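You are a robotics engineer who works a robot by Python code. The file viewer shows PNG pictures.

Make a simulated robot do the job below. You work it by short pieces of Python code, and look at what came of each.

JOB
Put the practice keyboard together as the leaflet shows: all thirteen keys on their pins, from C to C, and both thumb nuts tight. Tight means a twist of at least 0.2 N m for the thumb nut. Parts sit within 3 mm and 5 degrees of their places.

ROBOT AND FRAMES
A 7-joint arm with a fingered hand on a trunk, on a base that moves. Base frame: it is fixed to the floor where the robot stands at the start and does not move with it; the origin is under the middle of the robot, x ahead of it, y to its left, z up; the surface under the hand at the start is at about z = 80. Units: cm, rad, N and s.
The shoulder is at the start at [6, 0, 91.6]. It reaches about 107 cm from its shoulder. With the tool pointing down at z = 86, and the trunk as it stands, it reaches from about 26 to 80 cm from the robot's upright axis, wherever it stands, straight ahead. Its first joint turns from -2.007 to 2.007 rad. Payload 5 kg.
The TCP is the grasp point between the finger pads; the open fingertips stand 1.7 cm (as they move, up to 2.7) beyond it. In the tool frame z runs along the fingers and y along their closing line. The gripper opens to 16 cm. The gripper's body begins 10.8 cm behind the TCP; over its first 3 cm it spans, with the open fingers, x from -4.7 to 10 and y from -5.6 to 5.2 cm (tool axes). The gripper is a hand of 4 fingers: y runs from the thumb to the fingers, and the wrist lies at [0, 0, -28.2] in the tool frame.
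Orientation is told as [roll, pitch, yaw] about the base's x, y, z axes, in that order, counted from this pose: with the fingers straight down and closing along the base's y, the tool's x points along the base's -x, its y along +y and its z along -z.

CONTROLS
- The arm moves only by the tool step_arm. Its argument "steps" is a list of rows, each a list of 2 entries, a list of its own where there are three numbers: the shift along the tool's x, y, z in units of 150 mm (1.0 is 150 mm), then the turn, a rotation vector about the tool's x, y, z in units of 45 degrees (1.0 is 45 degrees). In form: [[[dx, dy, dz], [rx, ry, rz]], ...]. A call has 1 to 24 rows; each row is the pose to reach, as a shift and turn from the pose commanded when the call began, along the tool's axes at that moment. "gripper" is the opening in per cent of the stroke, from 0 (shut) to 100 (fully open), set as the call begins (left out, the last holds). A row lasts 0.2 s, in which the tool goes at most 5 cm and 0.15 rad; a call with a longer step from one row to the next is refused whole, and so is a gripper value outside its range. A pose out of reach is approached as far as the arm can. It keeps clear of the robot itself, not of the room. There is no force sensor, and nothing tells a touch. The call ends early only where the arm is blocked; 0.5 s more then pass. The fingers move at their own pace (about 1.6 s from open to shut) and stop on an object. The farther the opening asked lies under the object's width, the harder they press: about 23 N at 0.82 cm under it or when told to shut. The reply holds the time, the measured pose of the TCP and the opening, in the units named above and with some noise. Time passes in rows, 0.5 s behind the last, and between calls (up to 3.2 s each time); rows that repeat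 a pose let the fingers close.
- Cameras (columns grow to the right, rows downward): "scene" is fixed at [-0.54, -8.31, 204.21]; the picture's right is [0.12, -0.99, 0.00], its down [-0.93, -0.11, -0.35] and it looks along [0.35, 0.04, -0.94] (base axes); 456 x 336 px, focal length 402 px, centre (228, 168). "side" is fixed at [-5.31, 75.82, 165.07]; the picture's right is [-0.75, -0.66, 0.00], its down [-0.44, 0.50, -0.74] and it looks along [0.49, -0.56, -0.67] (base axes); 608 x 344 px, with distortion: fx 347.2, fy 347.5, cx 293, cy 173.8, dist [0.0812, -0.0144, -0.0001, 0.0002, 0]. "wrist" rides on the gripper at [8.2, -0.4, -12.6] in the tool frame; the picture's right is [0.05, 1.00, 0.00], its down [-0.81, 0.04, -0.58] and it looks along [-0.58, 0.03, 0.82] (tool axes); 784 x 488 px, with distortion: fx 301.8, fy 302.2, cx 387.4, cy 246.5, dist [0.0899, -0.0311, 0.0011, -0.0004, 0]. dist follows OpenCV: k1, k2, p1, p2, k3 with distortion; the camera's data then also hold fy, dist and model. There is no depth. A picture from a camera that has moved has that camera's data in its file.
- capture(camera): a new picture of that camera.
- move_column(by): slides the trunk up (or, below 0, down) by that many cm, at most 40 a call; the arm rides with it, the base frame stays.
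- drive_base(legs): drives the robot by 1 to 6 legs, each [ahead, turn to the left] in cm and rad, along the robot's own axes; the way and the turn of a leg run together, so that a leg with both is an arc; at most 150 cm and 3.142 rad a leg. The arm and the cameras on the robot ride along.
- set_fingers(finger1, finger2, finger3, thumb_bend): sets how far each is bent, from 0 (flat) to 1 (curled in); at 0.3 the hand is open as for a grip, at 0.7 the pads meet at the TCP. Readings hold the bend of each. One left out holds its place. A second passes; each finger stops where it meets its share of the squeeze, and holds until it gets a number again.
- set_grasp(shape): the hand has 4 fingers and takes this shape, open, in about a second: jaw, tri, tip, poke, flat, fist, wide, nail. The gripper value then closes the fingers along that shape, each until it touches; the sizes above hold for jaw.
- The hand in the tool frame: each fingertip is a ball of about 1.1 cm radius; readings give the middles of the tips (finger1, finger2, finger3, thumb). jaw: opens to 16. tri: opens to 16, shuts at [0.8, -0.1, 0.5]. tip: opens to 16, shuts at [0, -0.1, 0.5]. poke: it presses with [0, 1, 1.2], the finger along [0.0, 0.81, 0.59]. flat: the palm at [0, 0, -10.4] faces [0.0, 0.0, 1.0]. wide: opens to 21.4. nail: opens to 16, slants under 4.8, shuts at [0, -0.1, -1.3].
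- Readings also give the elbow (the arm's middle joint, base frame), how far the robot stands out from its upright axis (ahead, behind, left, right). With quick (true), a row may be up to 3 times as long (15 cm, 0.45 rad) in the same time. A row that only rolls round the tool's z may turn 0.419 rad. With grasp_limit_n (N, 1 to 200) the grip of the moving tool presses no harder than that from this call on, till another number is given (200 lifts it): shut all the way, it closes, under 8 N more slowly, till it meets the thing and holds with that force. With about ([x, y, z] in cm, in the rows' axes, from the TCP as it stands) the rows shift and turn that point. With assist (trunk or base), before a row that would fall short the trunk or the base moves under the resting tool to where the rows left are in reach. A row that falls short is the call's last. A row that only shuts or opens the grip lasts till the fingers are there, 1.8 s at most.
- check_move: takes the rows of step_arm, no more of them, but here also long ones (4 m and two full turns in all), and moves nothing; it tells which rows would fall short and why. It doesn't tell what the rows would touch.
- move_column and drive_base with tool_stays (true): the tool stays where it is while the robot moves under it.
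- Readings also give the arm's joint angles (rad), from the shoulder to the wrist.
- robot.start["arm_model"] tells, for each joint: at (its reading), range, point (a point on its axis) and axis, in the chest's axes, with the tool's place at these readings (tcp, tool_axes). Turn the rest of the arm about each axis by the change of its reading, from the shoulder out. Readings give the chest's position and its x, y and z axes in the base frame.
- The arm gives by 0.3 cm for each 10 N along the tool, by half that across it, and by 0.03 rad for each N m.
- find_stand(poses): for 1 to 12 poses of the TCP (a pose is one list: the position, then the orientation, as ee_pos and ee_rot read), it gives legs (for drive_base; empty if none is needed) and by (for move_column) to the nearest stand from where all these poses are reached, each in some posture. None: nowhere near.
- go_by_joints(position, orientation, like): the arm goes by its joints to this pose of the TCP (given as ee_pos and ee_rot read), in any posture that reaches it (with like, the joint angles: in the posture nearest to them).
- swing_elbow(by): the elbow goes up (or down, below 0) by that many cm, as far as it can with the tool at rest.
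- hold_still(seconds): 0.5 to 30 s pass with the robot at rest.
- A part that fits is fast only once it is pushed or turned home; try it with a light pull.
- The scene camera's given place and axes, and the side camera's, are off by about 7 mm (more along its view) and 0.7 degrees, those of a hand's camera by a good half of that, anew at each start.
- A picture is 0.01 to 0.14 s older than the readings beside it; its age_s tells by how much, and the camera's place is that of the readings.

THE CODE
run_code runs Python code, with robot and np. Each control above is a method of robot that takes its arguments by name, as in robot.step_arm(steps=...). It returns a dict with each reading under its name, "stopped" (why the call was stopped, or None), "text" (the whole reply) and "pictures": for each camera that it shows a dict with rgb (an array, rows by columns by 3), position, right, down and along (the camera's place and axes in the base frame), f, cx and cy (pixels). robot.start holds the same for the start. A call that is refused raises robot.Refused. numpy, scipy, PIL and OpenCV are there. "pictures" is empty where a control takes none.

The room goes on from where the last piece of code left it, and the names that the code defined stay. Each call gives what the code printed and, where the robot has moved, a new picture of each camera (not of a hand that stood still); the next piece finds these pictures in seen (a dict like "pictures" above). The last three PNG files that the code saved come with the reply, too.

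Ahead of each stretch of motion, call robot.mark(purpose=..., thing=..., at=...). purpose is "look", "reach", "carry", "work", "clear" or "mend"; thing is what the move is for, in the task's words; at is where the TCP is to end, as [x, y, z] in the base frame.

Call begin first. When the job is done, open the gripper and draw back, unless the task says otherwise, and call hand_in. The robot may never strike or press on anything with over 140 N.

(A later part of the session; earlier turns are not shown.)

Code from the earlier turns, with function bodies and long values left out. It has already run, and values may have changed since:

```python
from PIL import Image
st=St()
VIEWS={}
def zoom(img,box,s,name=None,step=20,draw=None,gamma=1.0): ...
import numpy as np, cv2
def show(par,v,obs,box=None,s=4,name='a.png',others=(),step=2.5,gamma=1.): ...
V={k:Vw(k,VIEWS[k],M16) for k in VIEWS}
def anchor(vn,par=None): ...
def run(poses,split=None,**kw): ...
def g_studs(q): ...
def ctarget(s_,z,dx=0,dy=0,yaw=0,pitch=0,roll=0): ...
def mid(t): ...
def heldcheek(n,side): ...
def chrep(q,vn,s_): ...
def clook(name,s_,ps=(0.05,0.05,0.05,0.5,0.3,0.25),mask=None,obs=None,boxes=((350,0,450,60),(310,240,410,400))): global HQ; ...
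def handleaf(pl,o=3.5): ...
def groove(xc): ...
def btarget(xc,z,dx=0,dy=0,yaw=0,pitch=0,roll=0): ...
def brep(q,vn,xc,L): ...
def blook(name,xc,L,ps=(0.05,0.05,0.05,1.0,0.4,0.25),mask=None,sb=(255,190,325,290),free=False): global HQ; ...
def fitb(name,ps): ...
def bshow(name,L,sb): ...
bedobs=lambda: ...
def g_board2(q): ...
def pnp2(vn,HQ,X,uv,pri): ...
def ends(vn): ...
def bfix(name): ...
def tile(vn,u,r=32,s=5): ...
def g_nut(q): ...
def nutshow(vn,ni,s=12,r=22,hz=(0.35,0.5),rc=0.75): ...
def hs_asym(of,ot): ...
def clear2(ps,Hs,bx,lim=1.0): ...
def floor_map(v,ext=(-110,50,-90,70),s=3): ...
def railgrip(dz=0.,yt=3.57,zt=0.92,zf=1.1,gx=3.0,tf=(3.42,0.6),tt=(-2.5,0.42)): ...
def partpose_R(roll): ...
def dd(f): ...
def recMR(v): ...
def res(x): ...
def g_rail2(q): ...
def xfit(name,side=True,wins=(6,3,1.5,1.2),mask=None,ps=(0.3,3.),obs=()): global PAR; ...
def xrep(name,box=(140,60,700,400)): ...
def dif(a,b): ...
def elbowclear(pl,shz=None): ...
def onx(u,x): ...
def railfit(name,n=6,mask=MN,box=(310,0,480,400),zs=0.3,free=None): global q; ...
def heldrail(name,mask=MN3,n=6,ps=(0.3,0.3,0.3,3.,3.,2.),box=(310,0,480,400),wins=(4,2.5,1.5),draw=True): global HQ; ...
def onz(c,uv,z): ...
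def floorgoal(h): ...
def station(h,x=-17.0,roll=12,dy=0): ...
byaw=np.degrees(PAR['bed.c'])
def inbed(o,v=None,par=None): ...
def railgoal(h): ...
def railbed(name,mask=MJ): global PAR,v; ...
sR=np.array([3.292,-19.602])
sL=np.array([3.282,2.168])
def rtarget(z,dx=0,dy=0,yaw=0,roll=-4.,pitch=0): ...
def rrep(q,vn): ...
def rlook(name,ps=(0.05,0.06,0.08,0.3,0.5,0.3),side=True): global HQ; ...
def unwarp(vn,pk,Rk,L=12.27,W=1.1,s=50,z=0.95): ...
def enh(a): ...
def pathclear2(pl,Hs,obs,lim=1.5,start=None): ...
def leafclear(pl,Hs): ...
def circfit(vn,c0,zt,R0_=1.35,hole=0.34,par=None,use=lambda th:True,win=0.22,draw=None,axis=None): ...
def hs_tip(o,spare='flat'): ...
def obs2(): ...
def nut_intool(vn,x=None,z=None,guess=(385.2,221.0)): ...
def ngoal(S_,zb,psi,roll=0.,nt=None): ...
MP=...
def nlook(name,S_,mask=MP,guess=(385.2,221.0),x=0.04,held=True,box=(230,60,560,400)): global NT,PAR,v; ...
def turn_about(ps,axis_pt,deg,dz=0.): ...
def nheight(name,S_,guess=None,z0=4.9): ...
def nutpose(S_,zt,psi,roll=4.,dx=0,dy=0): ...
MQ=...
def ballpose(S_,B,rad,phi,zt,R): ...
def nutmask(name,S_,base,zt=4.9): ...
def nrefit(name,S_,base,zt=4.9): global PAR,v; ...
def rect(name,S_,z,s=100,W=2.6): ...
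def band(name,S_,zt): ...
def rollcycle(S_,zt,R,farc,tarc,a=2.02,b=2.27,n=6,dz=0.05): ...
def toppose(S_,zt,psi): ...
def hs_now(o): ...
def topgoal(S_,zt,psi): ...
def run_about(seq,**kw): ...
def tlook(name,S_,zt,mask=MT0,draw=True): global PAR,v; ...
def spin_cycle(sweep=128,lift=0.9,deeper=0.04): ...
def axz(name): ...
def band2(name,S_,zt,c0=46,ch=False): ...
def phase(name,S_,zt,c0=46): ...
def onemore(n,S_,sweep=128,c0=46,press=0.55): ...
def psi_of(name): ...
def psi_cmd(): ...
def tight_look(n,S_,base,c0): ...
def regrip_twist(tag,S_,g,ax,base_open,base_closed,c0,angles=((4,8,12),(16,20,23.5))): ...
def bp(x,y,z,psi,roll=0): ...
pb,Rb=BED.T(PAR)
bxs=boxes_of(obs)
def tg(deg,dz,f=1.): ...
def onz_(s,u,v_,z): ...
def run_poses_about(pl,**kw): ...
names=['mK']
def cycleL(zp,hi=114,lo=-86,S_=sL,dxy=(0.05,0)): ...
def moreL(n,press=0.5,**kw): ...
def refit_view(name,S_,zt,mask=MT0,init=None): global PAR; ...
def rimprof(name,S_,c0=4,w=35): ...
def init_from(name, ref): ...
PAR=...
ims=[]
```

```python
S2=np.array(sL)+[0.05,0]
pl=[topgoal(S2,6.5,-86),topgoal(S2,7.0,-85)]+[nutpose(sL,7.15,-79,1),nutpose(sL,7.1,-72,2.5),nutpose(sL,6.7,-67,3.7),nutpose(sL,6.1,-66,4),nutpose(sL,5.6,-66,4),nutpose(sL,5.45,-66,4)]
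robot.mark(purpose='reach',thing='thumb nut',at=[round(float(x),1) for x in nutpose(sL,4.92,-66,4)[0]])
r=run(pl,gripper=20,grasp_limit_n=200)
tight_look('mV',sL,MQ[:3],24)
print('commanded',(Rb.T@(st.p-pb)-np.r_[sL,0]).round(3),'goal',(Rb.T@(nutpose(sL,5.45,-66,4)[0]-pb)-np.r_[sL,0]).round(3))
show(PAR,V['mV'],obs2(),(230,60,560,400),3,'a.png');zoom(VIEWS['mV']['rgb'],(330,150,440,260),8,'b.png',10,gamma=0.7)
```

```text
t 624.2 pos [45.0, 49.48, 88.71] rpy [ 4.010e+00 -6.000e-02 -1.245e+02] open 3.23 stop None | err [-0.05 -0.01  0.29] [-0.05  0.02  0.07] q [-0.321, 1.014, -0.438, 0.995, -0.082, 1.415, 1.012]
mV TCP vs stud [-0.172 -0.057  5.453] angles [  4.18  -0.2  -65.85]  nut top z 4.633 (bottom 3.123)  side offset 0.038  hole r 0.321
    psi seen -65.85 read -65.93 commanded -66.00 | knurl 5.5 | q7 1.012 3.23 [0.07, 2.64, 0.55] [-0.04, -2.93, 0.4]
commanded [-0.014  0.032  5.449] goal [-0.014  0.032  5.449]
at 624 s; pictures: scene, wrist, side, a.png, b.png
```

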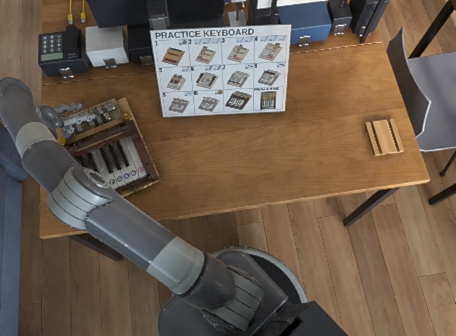

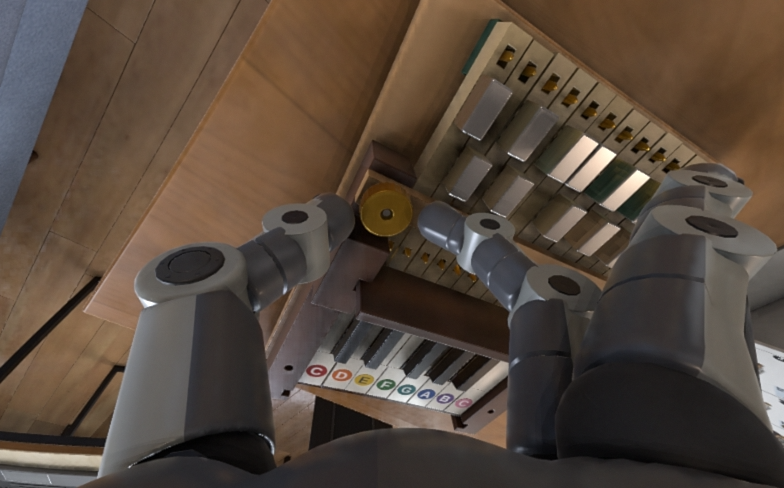

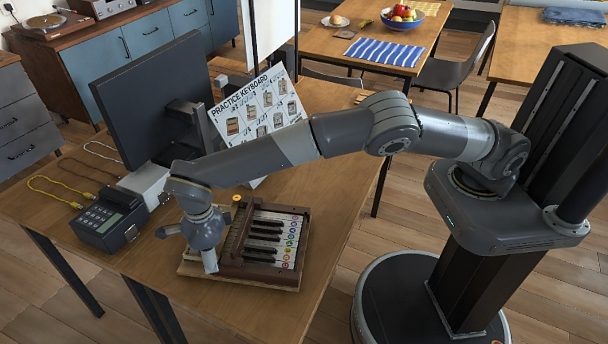

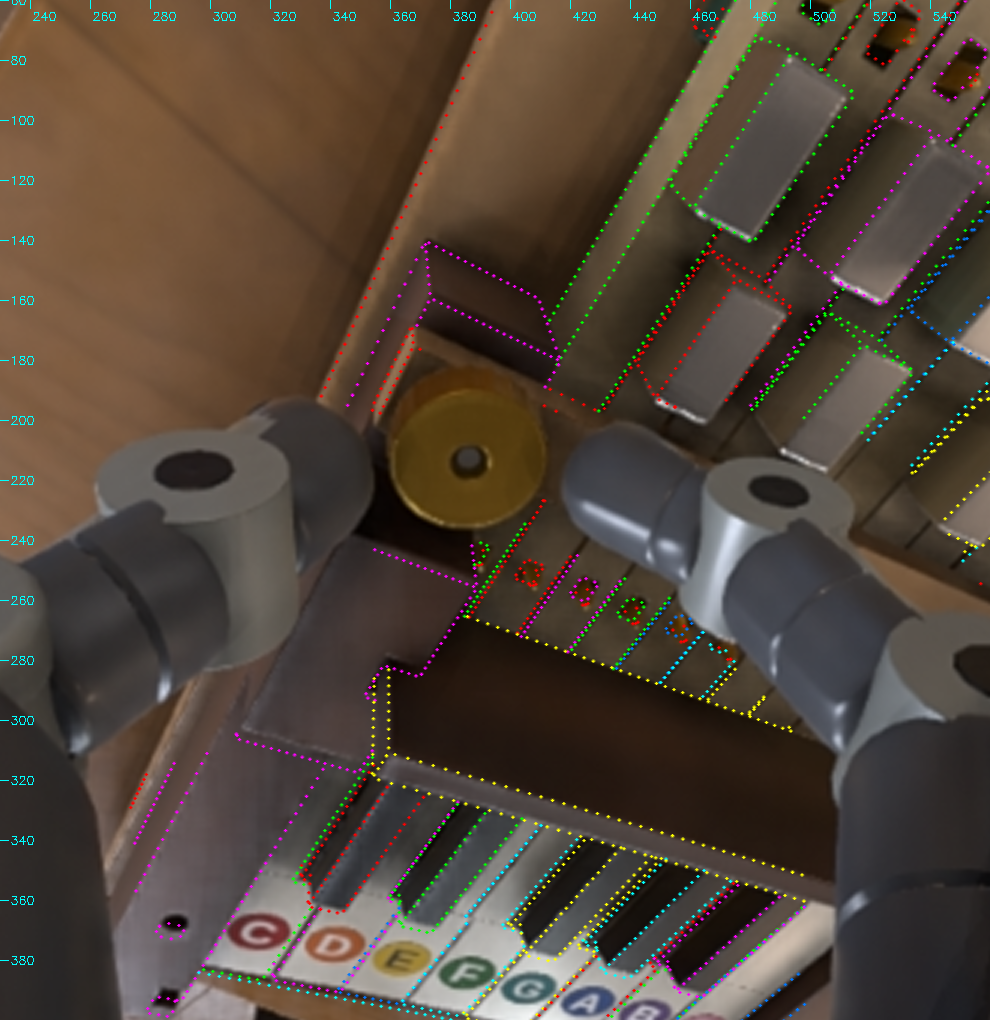

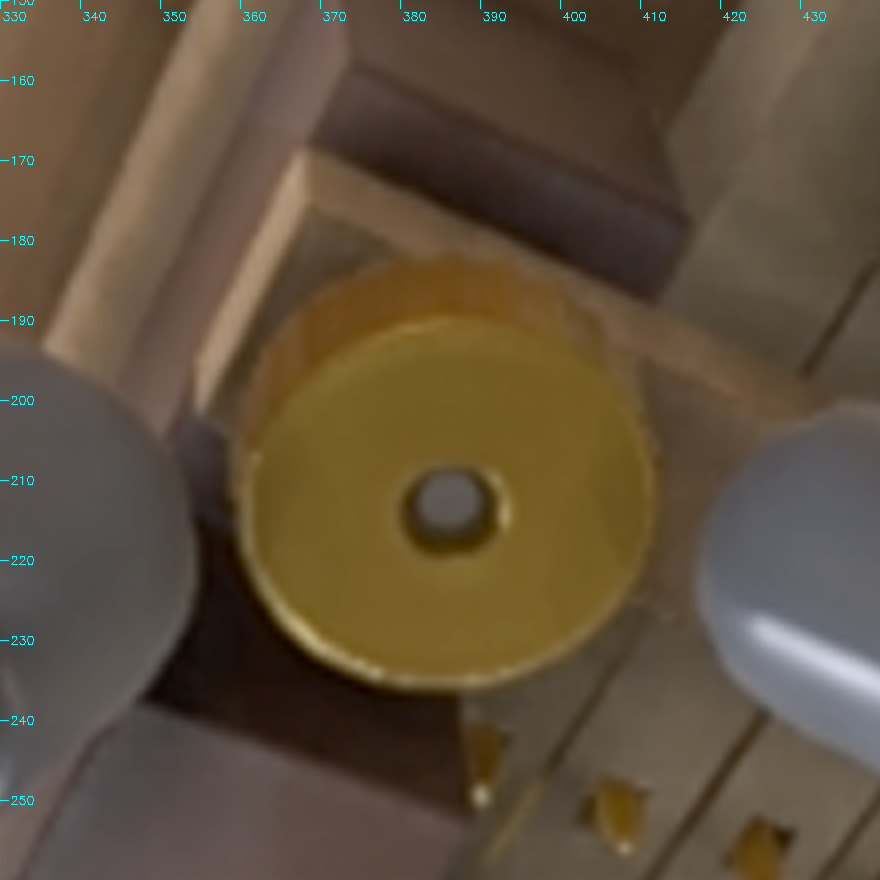

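```python
ims=[]
for n,S_ in [('nT',sR),('nU',sR),('nWo',sR),('nW2',sR),('mV',sL)]:
    c=V[n].cam(PAR);u=c.proj((pb+Rb@[S_[0],S_[1],4.57])[None])[0];ph,Rh=V[n].hand(PAR)
    d=Rb.T@(c.p-pb)-[S_[0],S_[1],4.57];print(n,u.round(1),(Rb.T@(ph-pb))[2].round(2),'view angle',np.degrees(np.arctan2(np.hypot(d[0],d[1]),d[2])).round(1),np.linalg.norm(d).round(1))
    M=np.array([[16,0,160-16*u[0]],[0,16,160-16*u[1]]],float)
    im=cv2.warpAffine(VIEWS[n]['rgb'].astype(np.float32),M,(320,320),flags=cv2.INTER_CUBIC);im=np.clip(255*(np.maximum(im,0)/255)**0.6,0,255).astype(np.uint8).copy()
    cv2.drawMarker(im,(160,160),(255,0,0),0,10,1);cv2.putText(im,n,(4,16),0,0.6,(255,255,255),1);ims.append(im)
Image.fromarray(np.hstack(ims)).save('a.png')
```

```text
nT [383.  198.7] 7.46 view angle 26.9 17.4
nU [385.2 222.3] 5.02 view angle 30.8 15.3
nWo [385.7 221.6] 4.98 view angle 31.0 15.3
nW2 [385.3 221.6] 4.93 view angle 31.1 15.2
mV [385.4 213.4] 5.45 view angle 30.0 15.6
at 624 s; pictures: a.png
```

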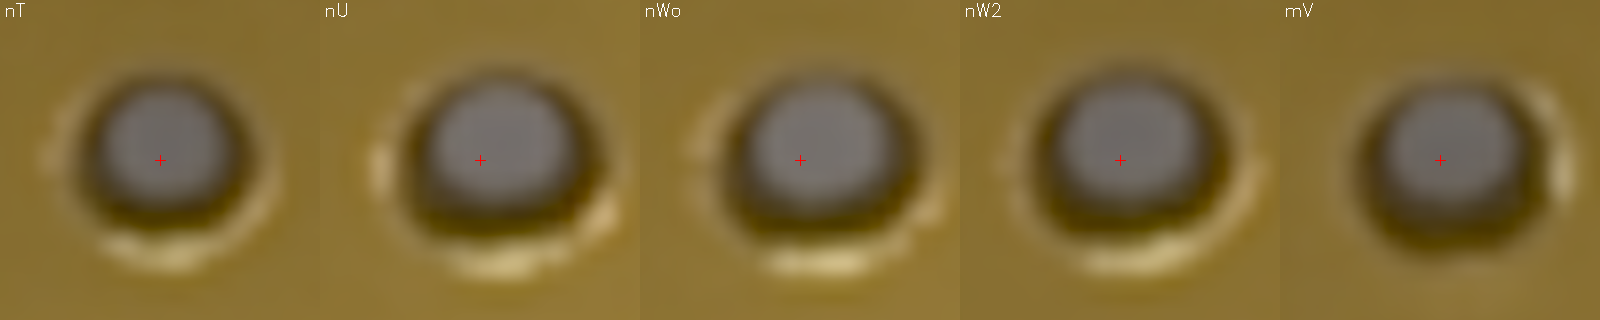

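```python
anchor('mV')
g=nutpose(sL,4.92,-66,4)
robot.mark(purpose='reach',thing='thumb nut',at=[round(float(x),1) for x in g[0]])
r=run([nutpose(sL,5.25,-66,4),nutpose(sL,5.0,-66,4),g])
tight_look('mW',sL,MQ[:3],24)
show(PAR,V['mW'],obs2(),(230,60,560,400),3,'a.png');zoom(VIEWS['mW']['rgb'],(330,150,440,260),8,'b.png',10,gamma=0.7)
```

```text
anchor shift [-0.088 -0.158  0.005] rot [-0.27 -0.03  0.15]
t 625.0 pos [45.05, 49.64, 88.02] rpy [   4.01   -0.17 -124.5 ] open 3.23 stop None | err [0.   0.15 0.13] [-0.15  0.09  0.07] q [-0.318, 1.028, -0.436, 0.984, -0.079, 1.412, 1.016]
mW TCP vs stud [0.043 0.061 4.889] angles [  4.28  -0.23 -65.86]  nut top z 4.613 (bottom 3.103)  side offset 0.028  hole r 0.319
    psi seen -65.86 read -65.93 commanded -66.00 | knurl 6.8 | q7 1.016 3.23 [0.07, 2.64, 0.55] [-0.04, -2.93, 0.4]
at 625 s; pictures: scene, wrist, side, a.png, b.png
```

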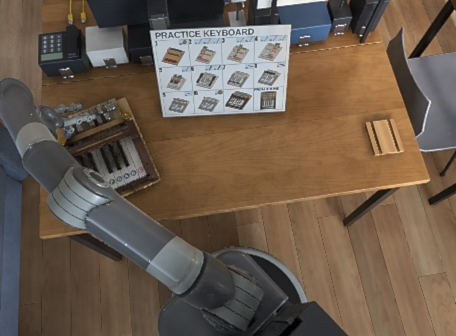

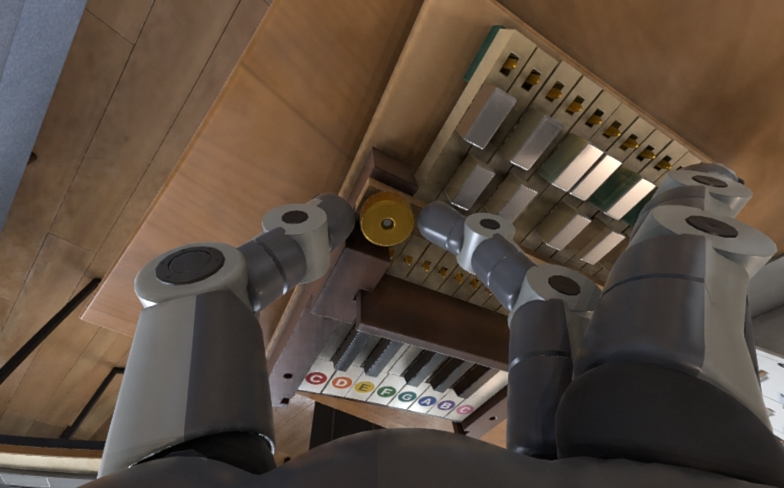

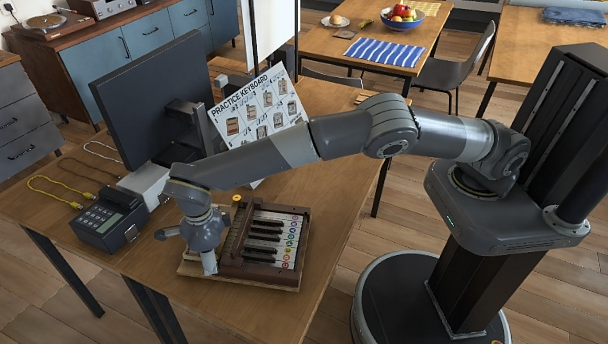

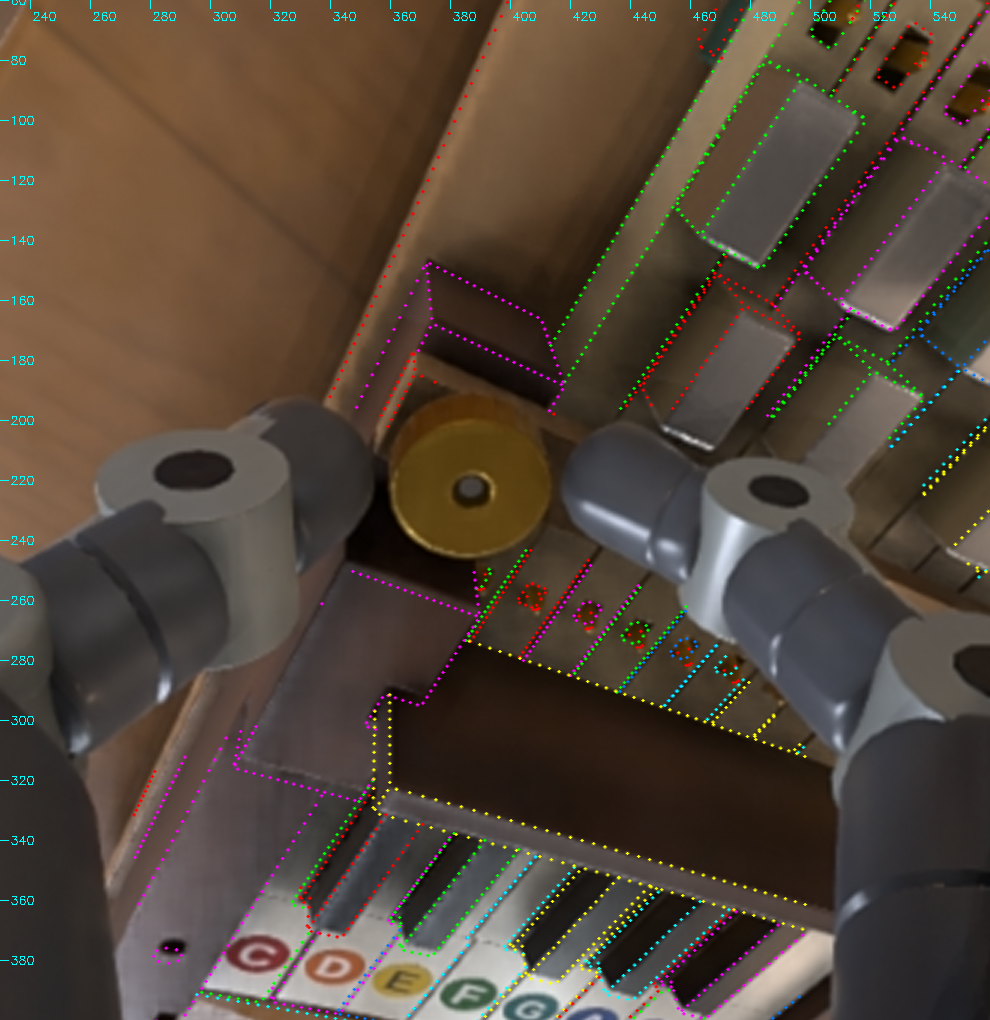

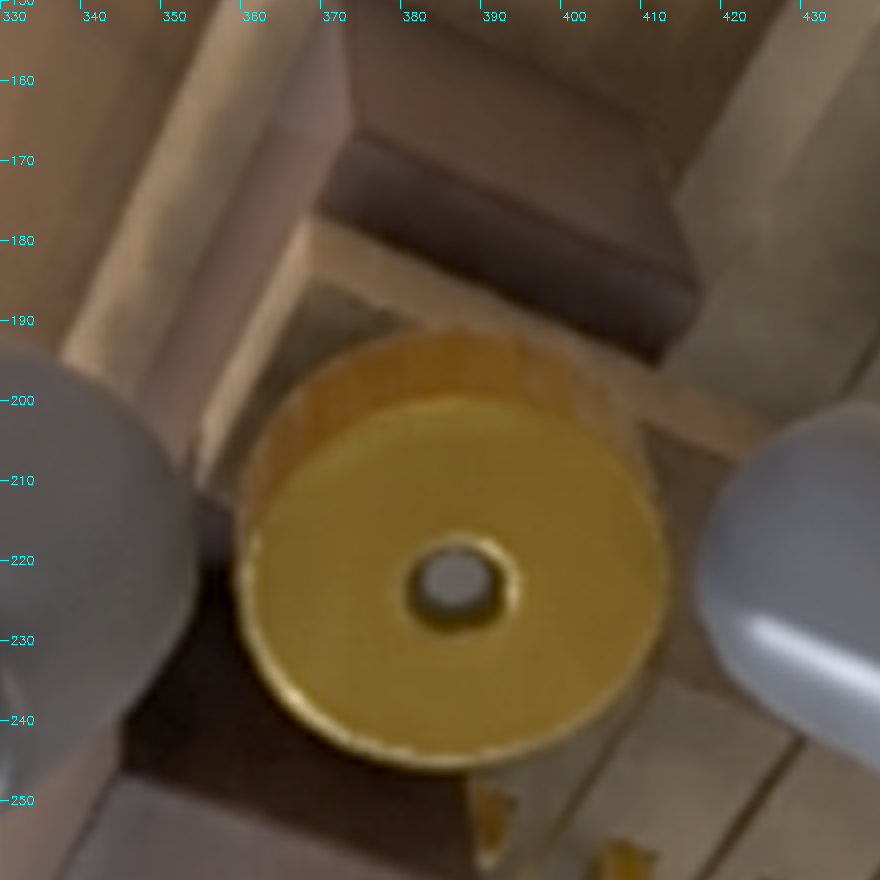

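```python
g=(st.p.copy(),st.R.copy());axis_pt=g[0]+g[1]@[0,0,0.5]-Rb@[0.04,0.02,0]
robot.mark(purpose='work',thing='thumb nut',at=[round(float(x),1) for x in g[0]])
r=run([g],gripper=0,grasp_limit_n=200)
tight_look('mX0',sL,MP[:3],24)
r=run([turn_about(g,axis_pt,-a) for a in (2,5.5,9,11)])
tight_look('mX1',sL,MP[:3],24)
Image.fromarray(np.vstack([band2(n,sL,4.6,20) for n in ('mW','mX0','mX1')])).save('a.png')
```

```text
t 626.3 pos [45.03, 49.64, 87.97] rpy [   4.01   -0.17 -124.5 ] open 2.28 stop None | err [-0.02  0.15  0.08] [-0.15  0.09  0.07] q [-0.318, 1.028, -0.436, 0.986, -0.079, 1.41, 1.016]
mX0 TCP vs stud [0.084 0.063 4.885] angles [  3.93  -0.28 -65.98]  nut top z 4.595 (bottom 3.085)  side offset 0.040  hole r 0.325
    psi seen -65.98 read -65.93 commanded -66.00 | knurl 6.9 | q7 1.016 2.28 [0.0, 2.1, 0.5] [-0.04, -2.16, 0.22]
t 627.4 pos [45.04, 49.66, 87.98] rpy [   4.07    0.   -135.33] open 2.22 stop None | err [-0.02  0.17  0.09] [-0.05 -0.05  0.24] q [-0.333, 1.045, -0.478, 0.967, -0.052, 1.442, 1.182]
mX1 TCP vs stud [0.051 0.066 4.82 ] angles [ 4.390e+00 -6.000e-02 -7.596e+01]  nut top z 4.584 (bottom 3.074)  side offset 0.042  hole r 0.319
    psi seen -75.96 read -76.76 commanded -77.00 | knurl 13.9 | q7 1.182 2.22 [-0.11, 2.17, 0.64] [0.01, -2.23, 0.44]
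at 627 s; pictures: scene, wrist, side, a.png
```

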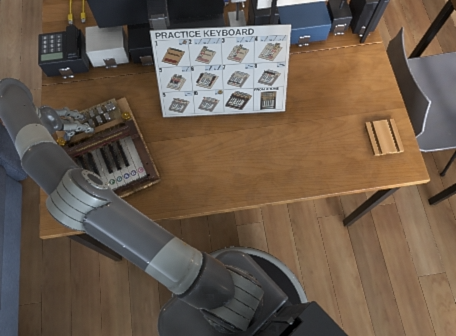

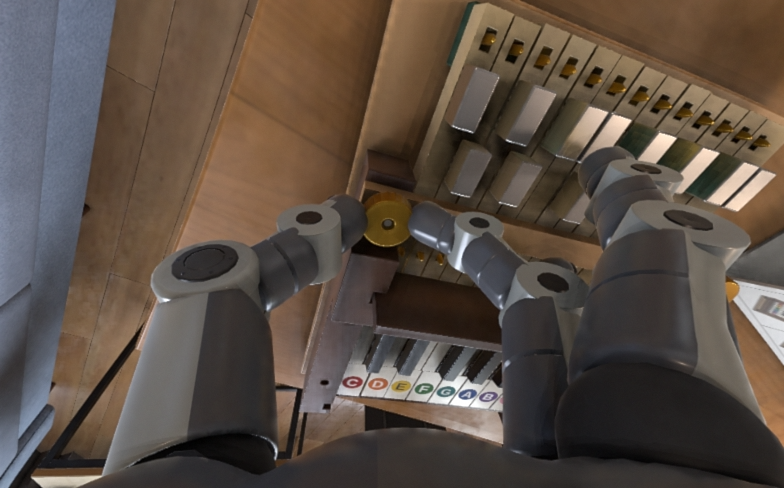

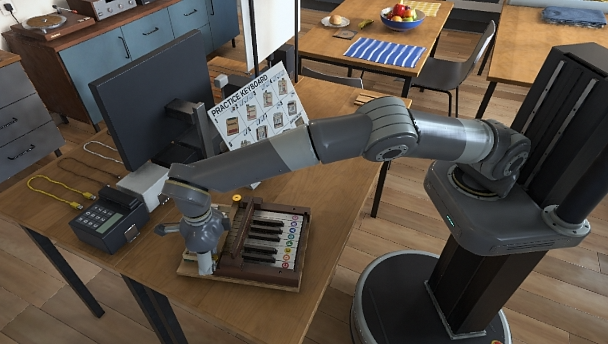

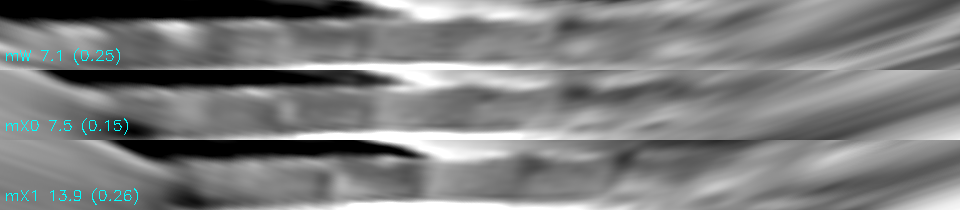

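```python
robot.mark(purpose='work',thing='thumb nut',at=[round(float(x),1) for x in g[0]])
r=run([turn_about(g,axis_pt,-a) for a in (13,16.5,20,22)])
tight_look('mX2',sL,MP[:3],14)
print(r['fingertips'])
Image.fromarray(np.vstack([band2(n,sL,4.6,14) for n in ('mW','mX0','mX1','mX2')])).save('a.png')
show(PAR,V['mX2'],obs2(),(230,60,560,400),3,'b.png')
```

```text
t 628.5 pos [44.99, 49.58, 87.97] rpy [   4.07    0.17 -146.62] open 2.21 stop None | err [-0.08  0.09  0.08] [ 0.04 -0.18 -0.05] q [-0.342, 1.065, -0.517, 0.942, -0.026, 1.48, 1.344]
mX2 TCP vs stud [0.068 0.095 4.941] angles [  4.1   -0.13 -87.41]  nut top z 4.675 (bottom 3.165)  side offset 0.004  hole r 0.319
    psi seen -87.41 read -88.05 commanded -88.00 | knurl 3.9 | q7 1.344 2.21 [-0.11, 2.17, 0.64] [0.01, -2.23, 0.44]
[[2.94, 9.47, 0.42], [-0.11, 2.17, 0.64], [-3.01, 9.53, 0.38], [0.01, -2.23, 0.44]]
at 629 s; pictures: scene, wrist, side, a.png, b.png
```

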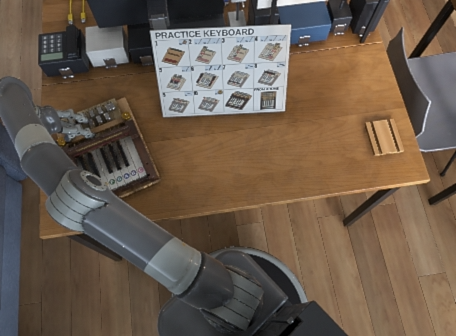

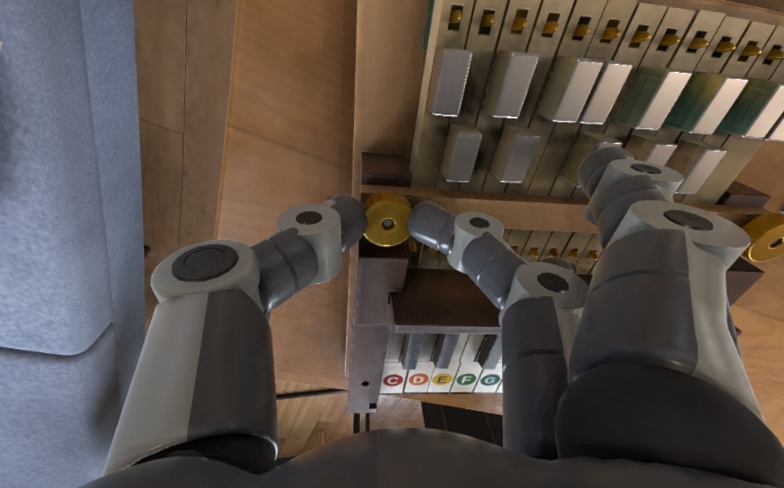

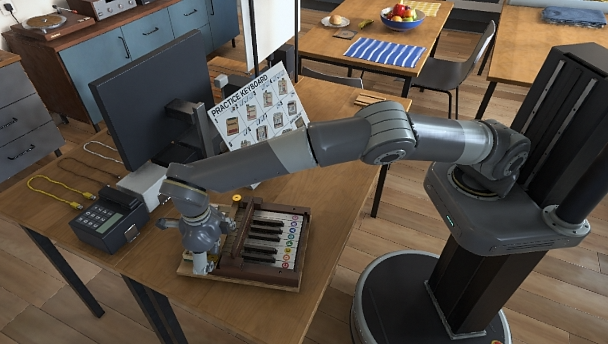

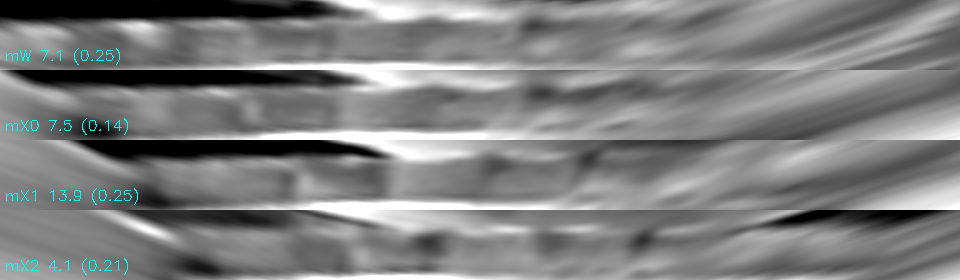

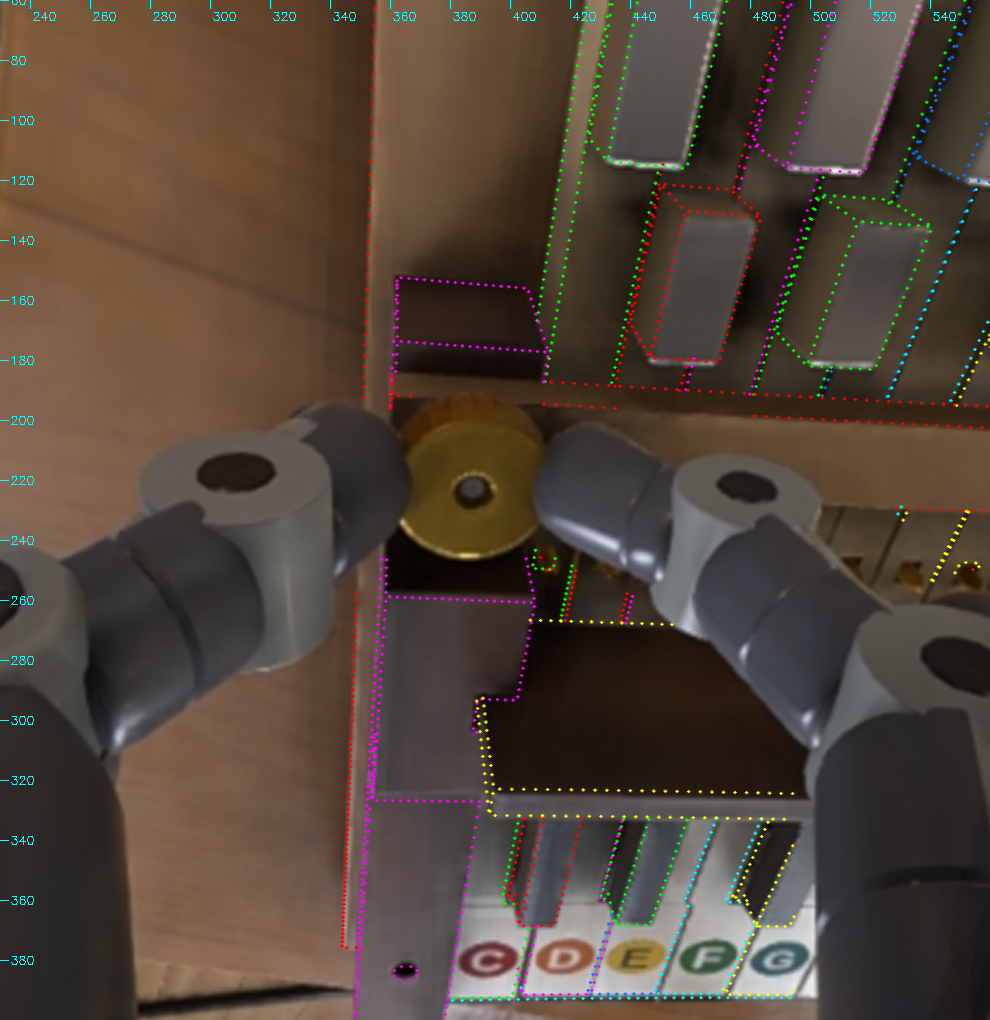

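```python
robot.mark(purpose='work',thing='thumb nut',at=[round(float(x),1) for x in g[0]])
r=run([turn_about(g,axis_pt,-22)],gripper=20)
tight_look('mX3',sL,MQ[:3],14)
Image.fromarray(np.vstack([band2(n,sL,4.6,14) for n in ('mW','mX0','mX1','mX2','mX3')])).save('a.png')
show(PAR,V['mX3'],obs2(),(230,60,560,400),3,'b.png')
for n in ['nV0','nV1','nV2','nV3','nWo','nW0','nW1','nW2','mW','mX0','mX1','mX2','mX3']:
    r_=VIEWS[n]['r'];print(n,'seen %.2f read %.2f'%(psi_of(n),np.degrees(r_['ee_rot'][2])+90-byaw),r_['joint angles'])
```

```text
t 629.8 pos [45.01, 49.53, 88.01] rpy [ 4.1300e+00 -6.0000e-02 -1.4662e+02] open 3.05 stop None | err [-0.06  0.04  0.12] [-0.14 -0.02 -0.05] q [-0.342, 1.065, -0.518, 0.941, -0.028, 1.484, 1.347]
mX3 TCP vs stud [0.07 0.02 4.93] angles [  4.15  -0.15 -88.26]  nut top z 4.627 (bottom 3.117)  side offset 0.021  hole r 0.320
    psi seen -88.26 read -88.05 commanded -88.00 | knurl 1.9 | q7 1.347 3.05 [-0.02, 2.69, 0.55] [-0.04, -2.79, 0.47]
nV0 seen 86.98 read 87.22 [0.356, 0.838, 0.178, 1.288, -0.407, 1.206, -1.742]
nV1 seen 75.09 read 75.07 [0.328, 0.82, 0.133, 1.314, -0.36, 1.166, -1.534]
nV2 seen 64.14 read 63.56 [0.3, 0.81, 0.089, 1.328, -0.319, 1.145, -1.349]
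nV3 seen 63.32 read 63.44 [0.3, 0.81, 0.089, 1.328, -0.318, 1.147, -1.347]
nWo seen 86.79 read 86.93 [0.356, 0.831, 0.178, 1.297, -0.407, 1.197, -1.731]
nW0 seen 86.71 read 86.99 [0.356, 0.833, 0.178, 1.297, -0.407, 1.197, -1.73]
nW1 seen 77.77 read 77.25 [0.333, 0.824, 0.143, 1.307, -0.372, 1.176, -1.571]
nW2 seen 77.05 read 77.19 [0.333, 0.824, 0.143, 1.309, -0.372, 1.178, -1.571]
mW seen -65.86 read -65.93 [-0.318, 1.028, -0.436, 0.984, -0.079, 1.412, 1.016]
mX0 seen -65.98 read -65.93 [-0.318, 1.028, -0.436, 0.986, -0.079, 1.41, 1.016]
mX1 seen -75.96 read -76.76 [-0.333, 1.045, -0.478, 0.967, -0.052, 1.442, 1.182]
mX2 seen -87.41 read -88.05 [-0.342, 1.065, -0.517, 0.942, -0.026, 1.48, 1.344]
mX3 seen -88.26 read -88.05 [-0.342, 1.065, -0.518, 0.941, -0.028, 1.484, 1.347]
at 630 s; pictures: scene, wrist, side, a.png, b.png
```

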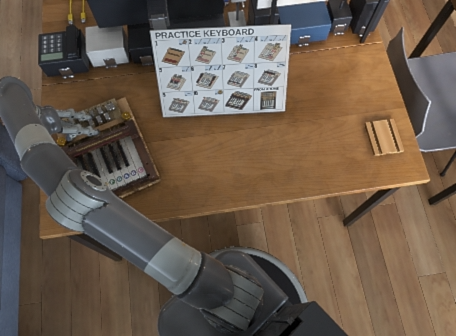

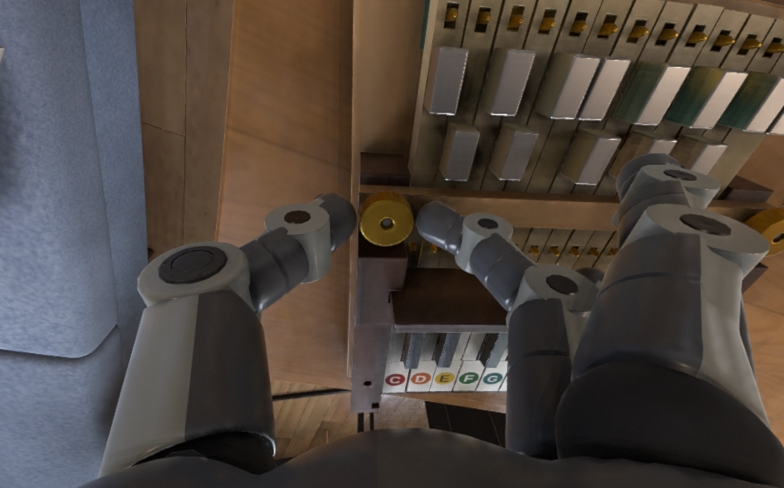

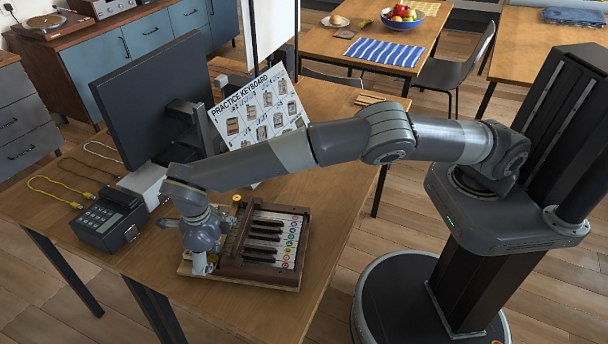

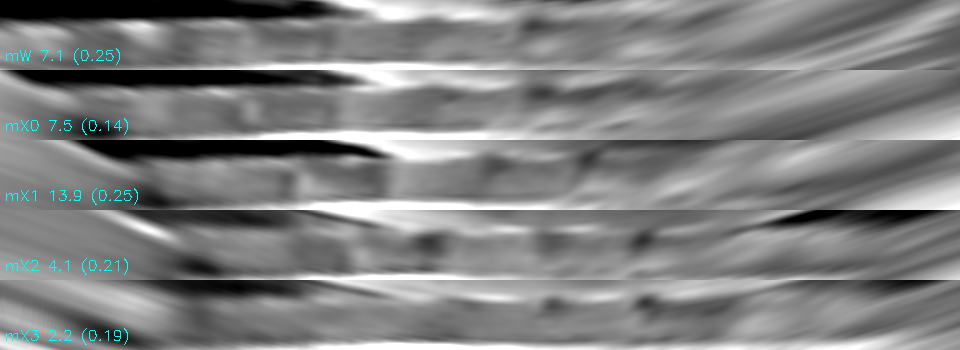

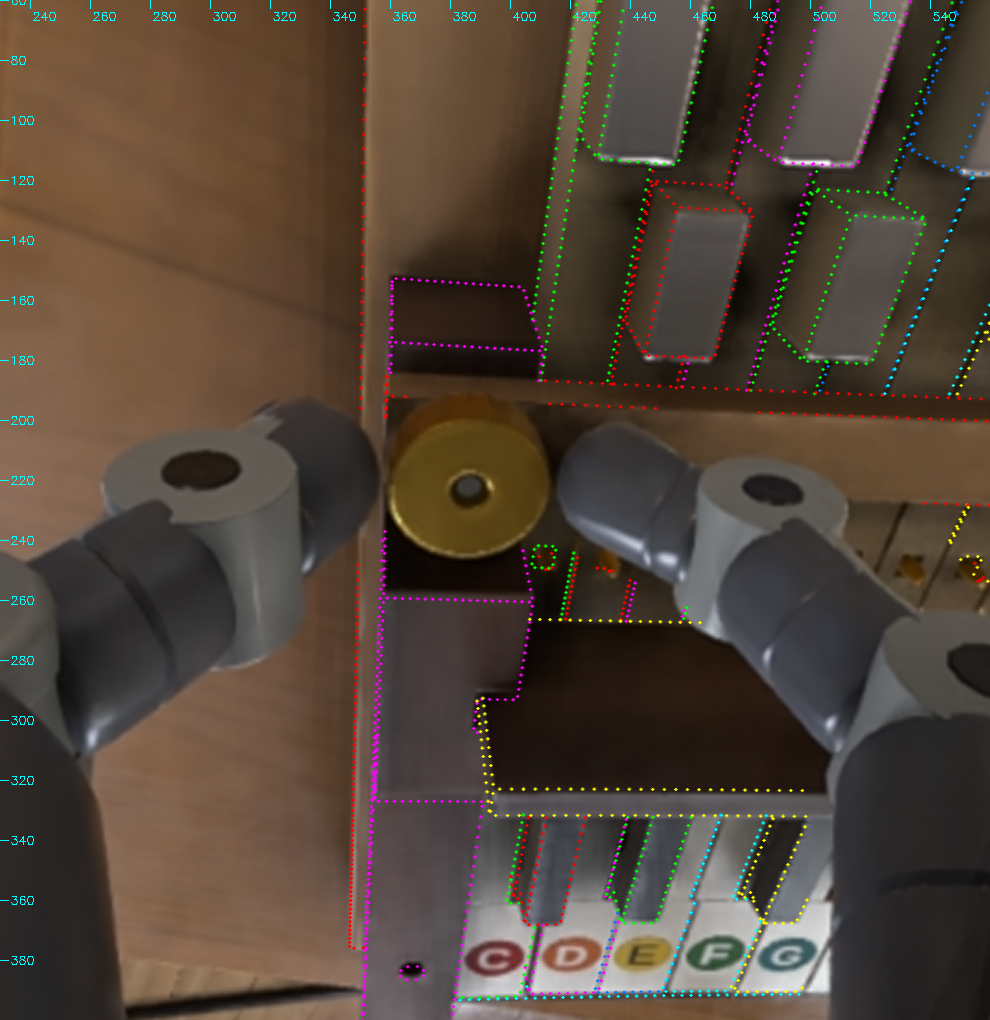

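```python
robot.mark(purpose='work',thing='thumb nut',at=[round(float(x),1) for x in g[0]])
r=run([turn_about(g,axis_pt,-a) for a in (18,12,6,2)])
tight_look('mY',sL,MQ[:3],18)
r=run([turn_about(g,axis_pt,-2)],gripper=0)
tight_look('mY0',sL,MP[:3],18)
r=run([turn_about(g,axis_pt,-a) for a in (4,7.5,10.5,12)])
tight_look('mY1',sL,MP[:3],18)
Image.fromarray(np.vstack([band2(n,sL,4.6,14) for n in ('mX2','mX3','mY','mY0','mY1')])).save('a.png')
```

```text
t 631.0 pos [44.99, 49.62, 88.0] rpy [ 4.3000e+00 -6.0000e-02 -1.2662e+02] open 3.11 stop None | err [-0.06  0.13  0.11] [-0.22 -0.2  -0.05] q [-0.323, 1.03, -0.445, 0.984, -0.075, 1.412, 1.051]
mY TCP vs stud [0.023 0.066 4.814] angles [ 4.500e+00 -5.000e-02 -6.854e+01]  nut top z 4.607 (bottom 3.097)  side offset 0.033  hole r 0.320
    psi seen -68.54 read -68.05 commanded -68.00 | knurl 1.6 | q7 1.051 3.11 [-0.02, 2.69, 0.55] [-0.04, -2.79, 0.47]
t 632.3 pos [45.13, 49.75, 87.95] rpy [ 4.130e+00 -6.000e-02 -1.268e+02] open 2.26 stop None | err [0.08 0.26 0.06] [-0.12 -0.07 -0.22] q [-0.323, 1.031, -0.445, 0.983, -0.073, 1.412, 1.052]
mY0 TCP vs stud [0.102 0.074 4.766] angles [  4.34  -0.08 -68.08]  nut top z 4.611 (bottom 3.101)  side offset 0.036  hole r 0.322
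    psi seen -68.08 read -68.22 commanded -68.00 | knurl 1.5 | q7 1.052 2.26 [-0.01, 2.07, 0.63] [-0.02, -2.34, 0.42]
t 633.4 pos [45.17, 49.71, 87.96] rpy [ 4.1300e+00  6.0000e-02 -1.3631e+02] open 2.26 stop None | err [0.11 0.22 0.07] [-0.05 -0.13  0.27] q [-0.332, 1.045, -0.48, 0.965, -0.051, 1.442, 1.196]
mY1 TCP vs stud [0.119 0.033 4.796] angles [ 4.320e+00  2.000e-02 -7.752e+01]  nut top z 4.602 (bottom 3.092)  side offset 0.035  hole r 0.320
    psi seen -77.52 read -77.73 commanded -78.00 | knurl 14.1 | q7 1.196 2.26 [-0.01, 2.07, 0.63] [-0.02, -2.34, 0.42]
at 633 s; pictures: scene, wrist, side, a.png
```

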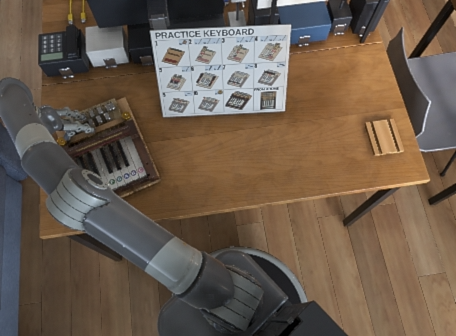

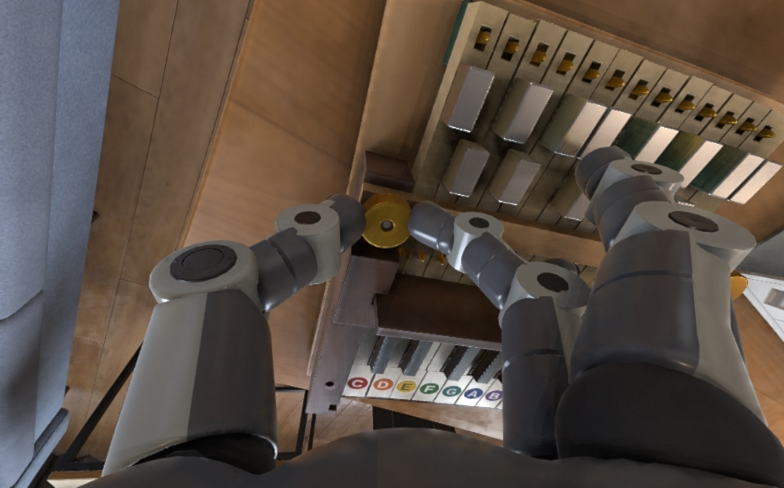

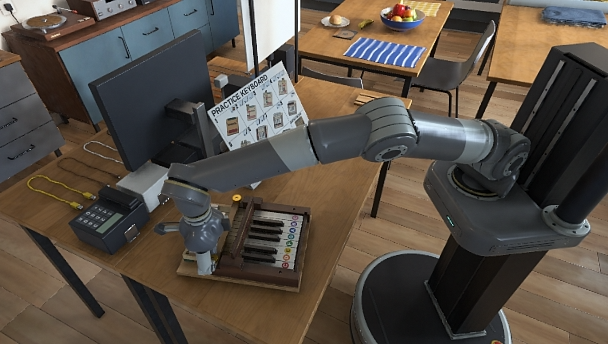

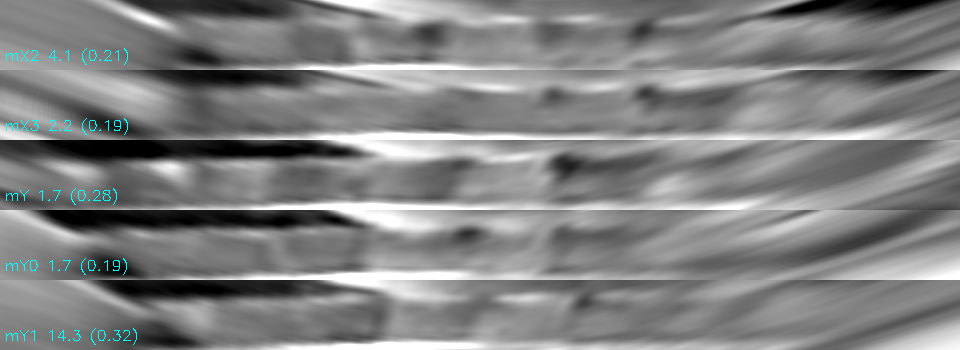

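```python
robot.mark(purpose='work',thing='thumb nut',at=[round(float(x),1) for x in g[0]])
r=run([turn_about(g,axis_pt,-a) for a in (14,17.5,20,21)])
tight_look('mY2',sL,MP[:3],14)
Image.fromarray(np.vstack([band2(n,sL,4.6,14) for n in ('mX3','mY','mY0','mY1','mY2')])).save('a.png')
show(PAR,V['mY2'],obs2(),(230,60,560,400),3,'b.png')
```

```text
t 634.6 pos [45.24, 49.63, 87.94] rpy [   4.01    0.17 -145.47] open 2.26 stop None | err [0.17 0.14 0.05] [ 0.09 -0.15  0.1 ] q [-0.34, 1.063, -0.513, 0.942, -0.03, 1.473, 1.332]
mY2 TCP vs stud [0.167 0.057 4.926] angles [  4.08   0.1  -86.7 ]  nut top z 4.700 (bottom 3.190)  side offset 0.001  hole r 0.321
    psi seen -86.70 read -86.90 commanded -87.00 | knurl 8.7 | q7 1.332 2.26 [-0.01, 2.07, 0.63] [-0.02, -2.34, 0.42]
at 635 s; pictures: scene, wrist, side, a.png, b.png
```

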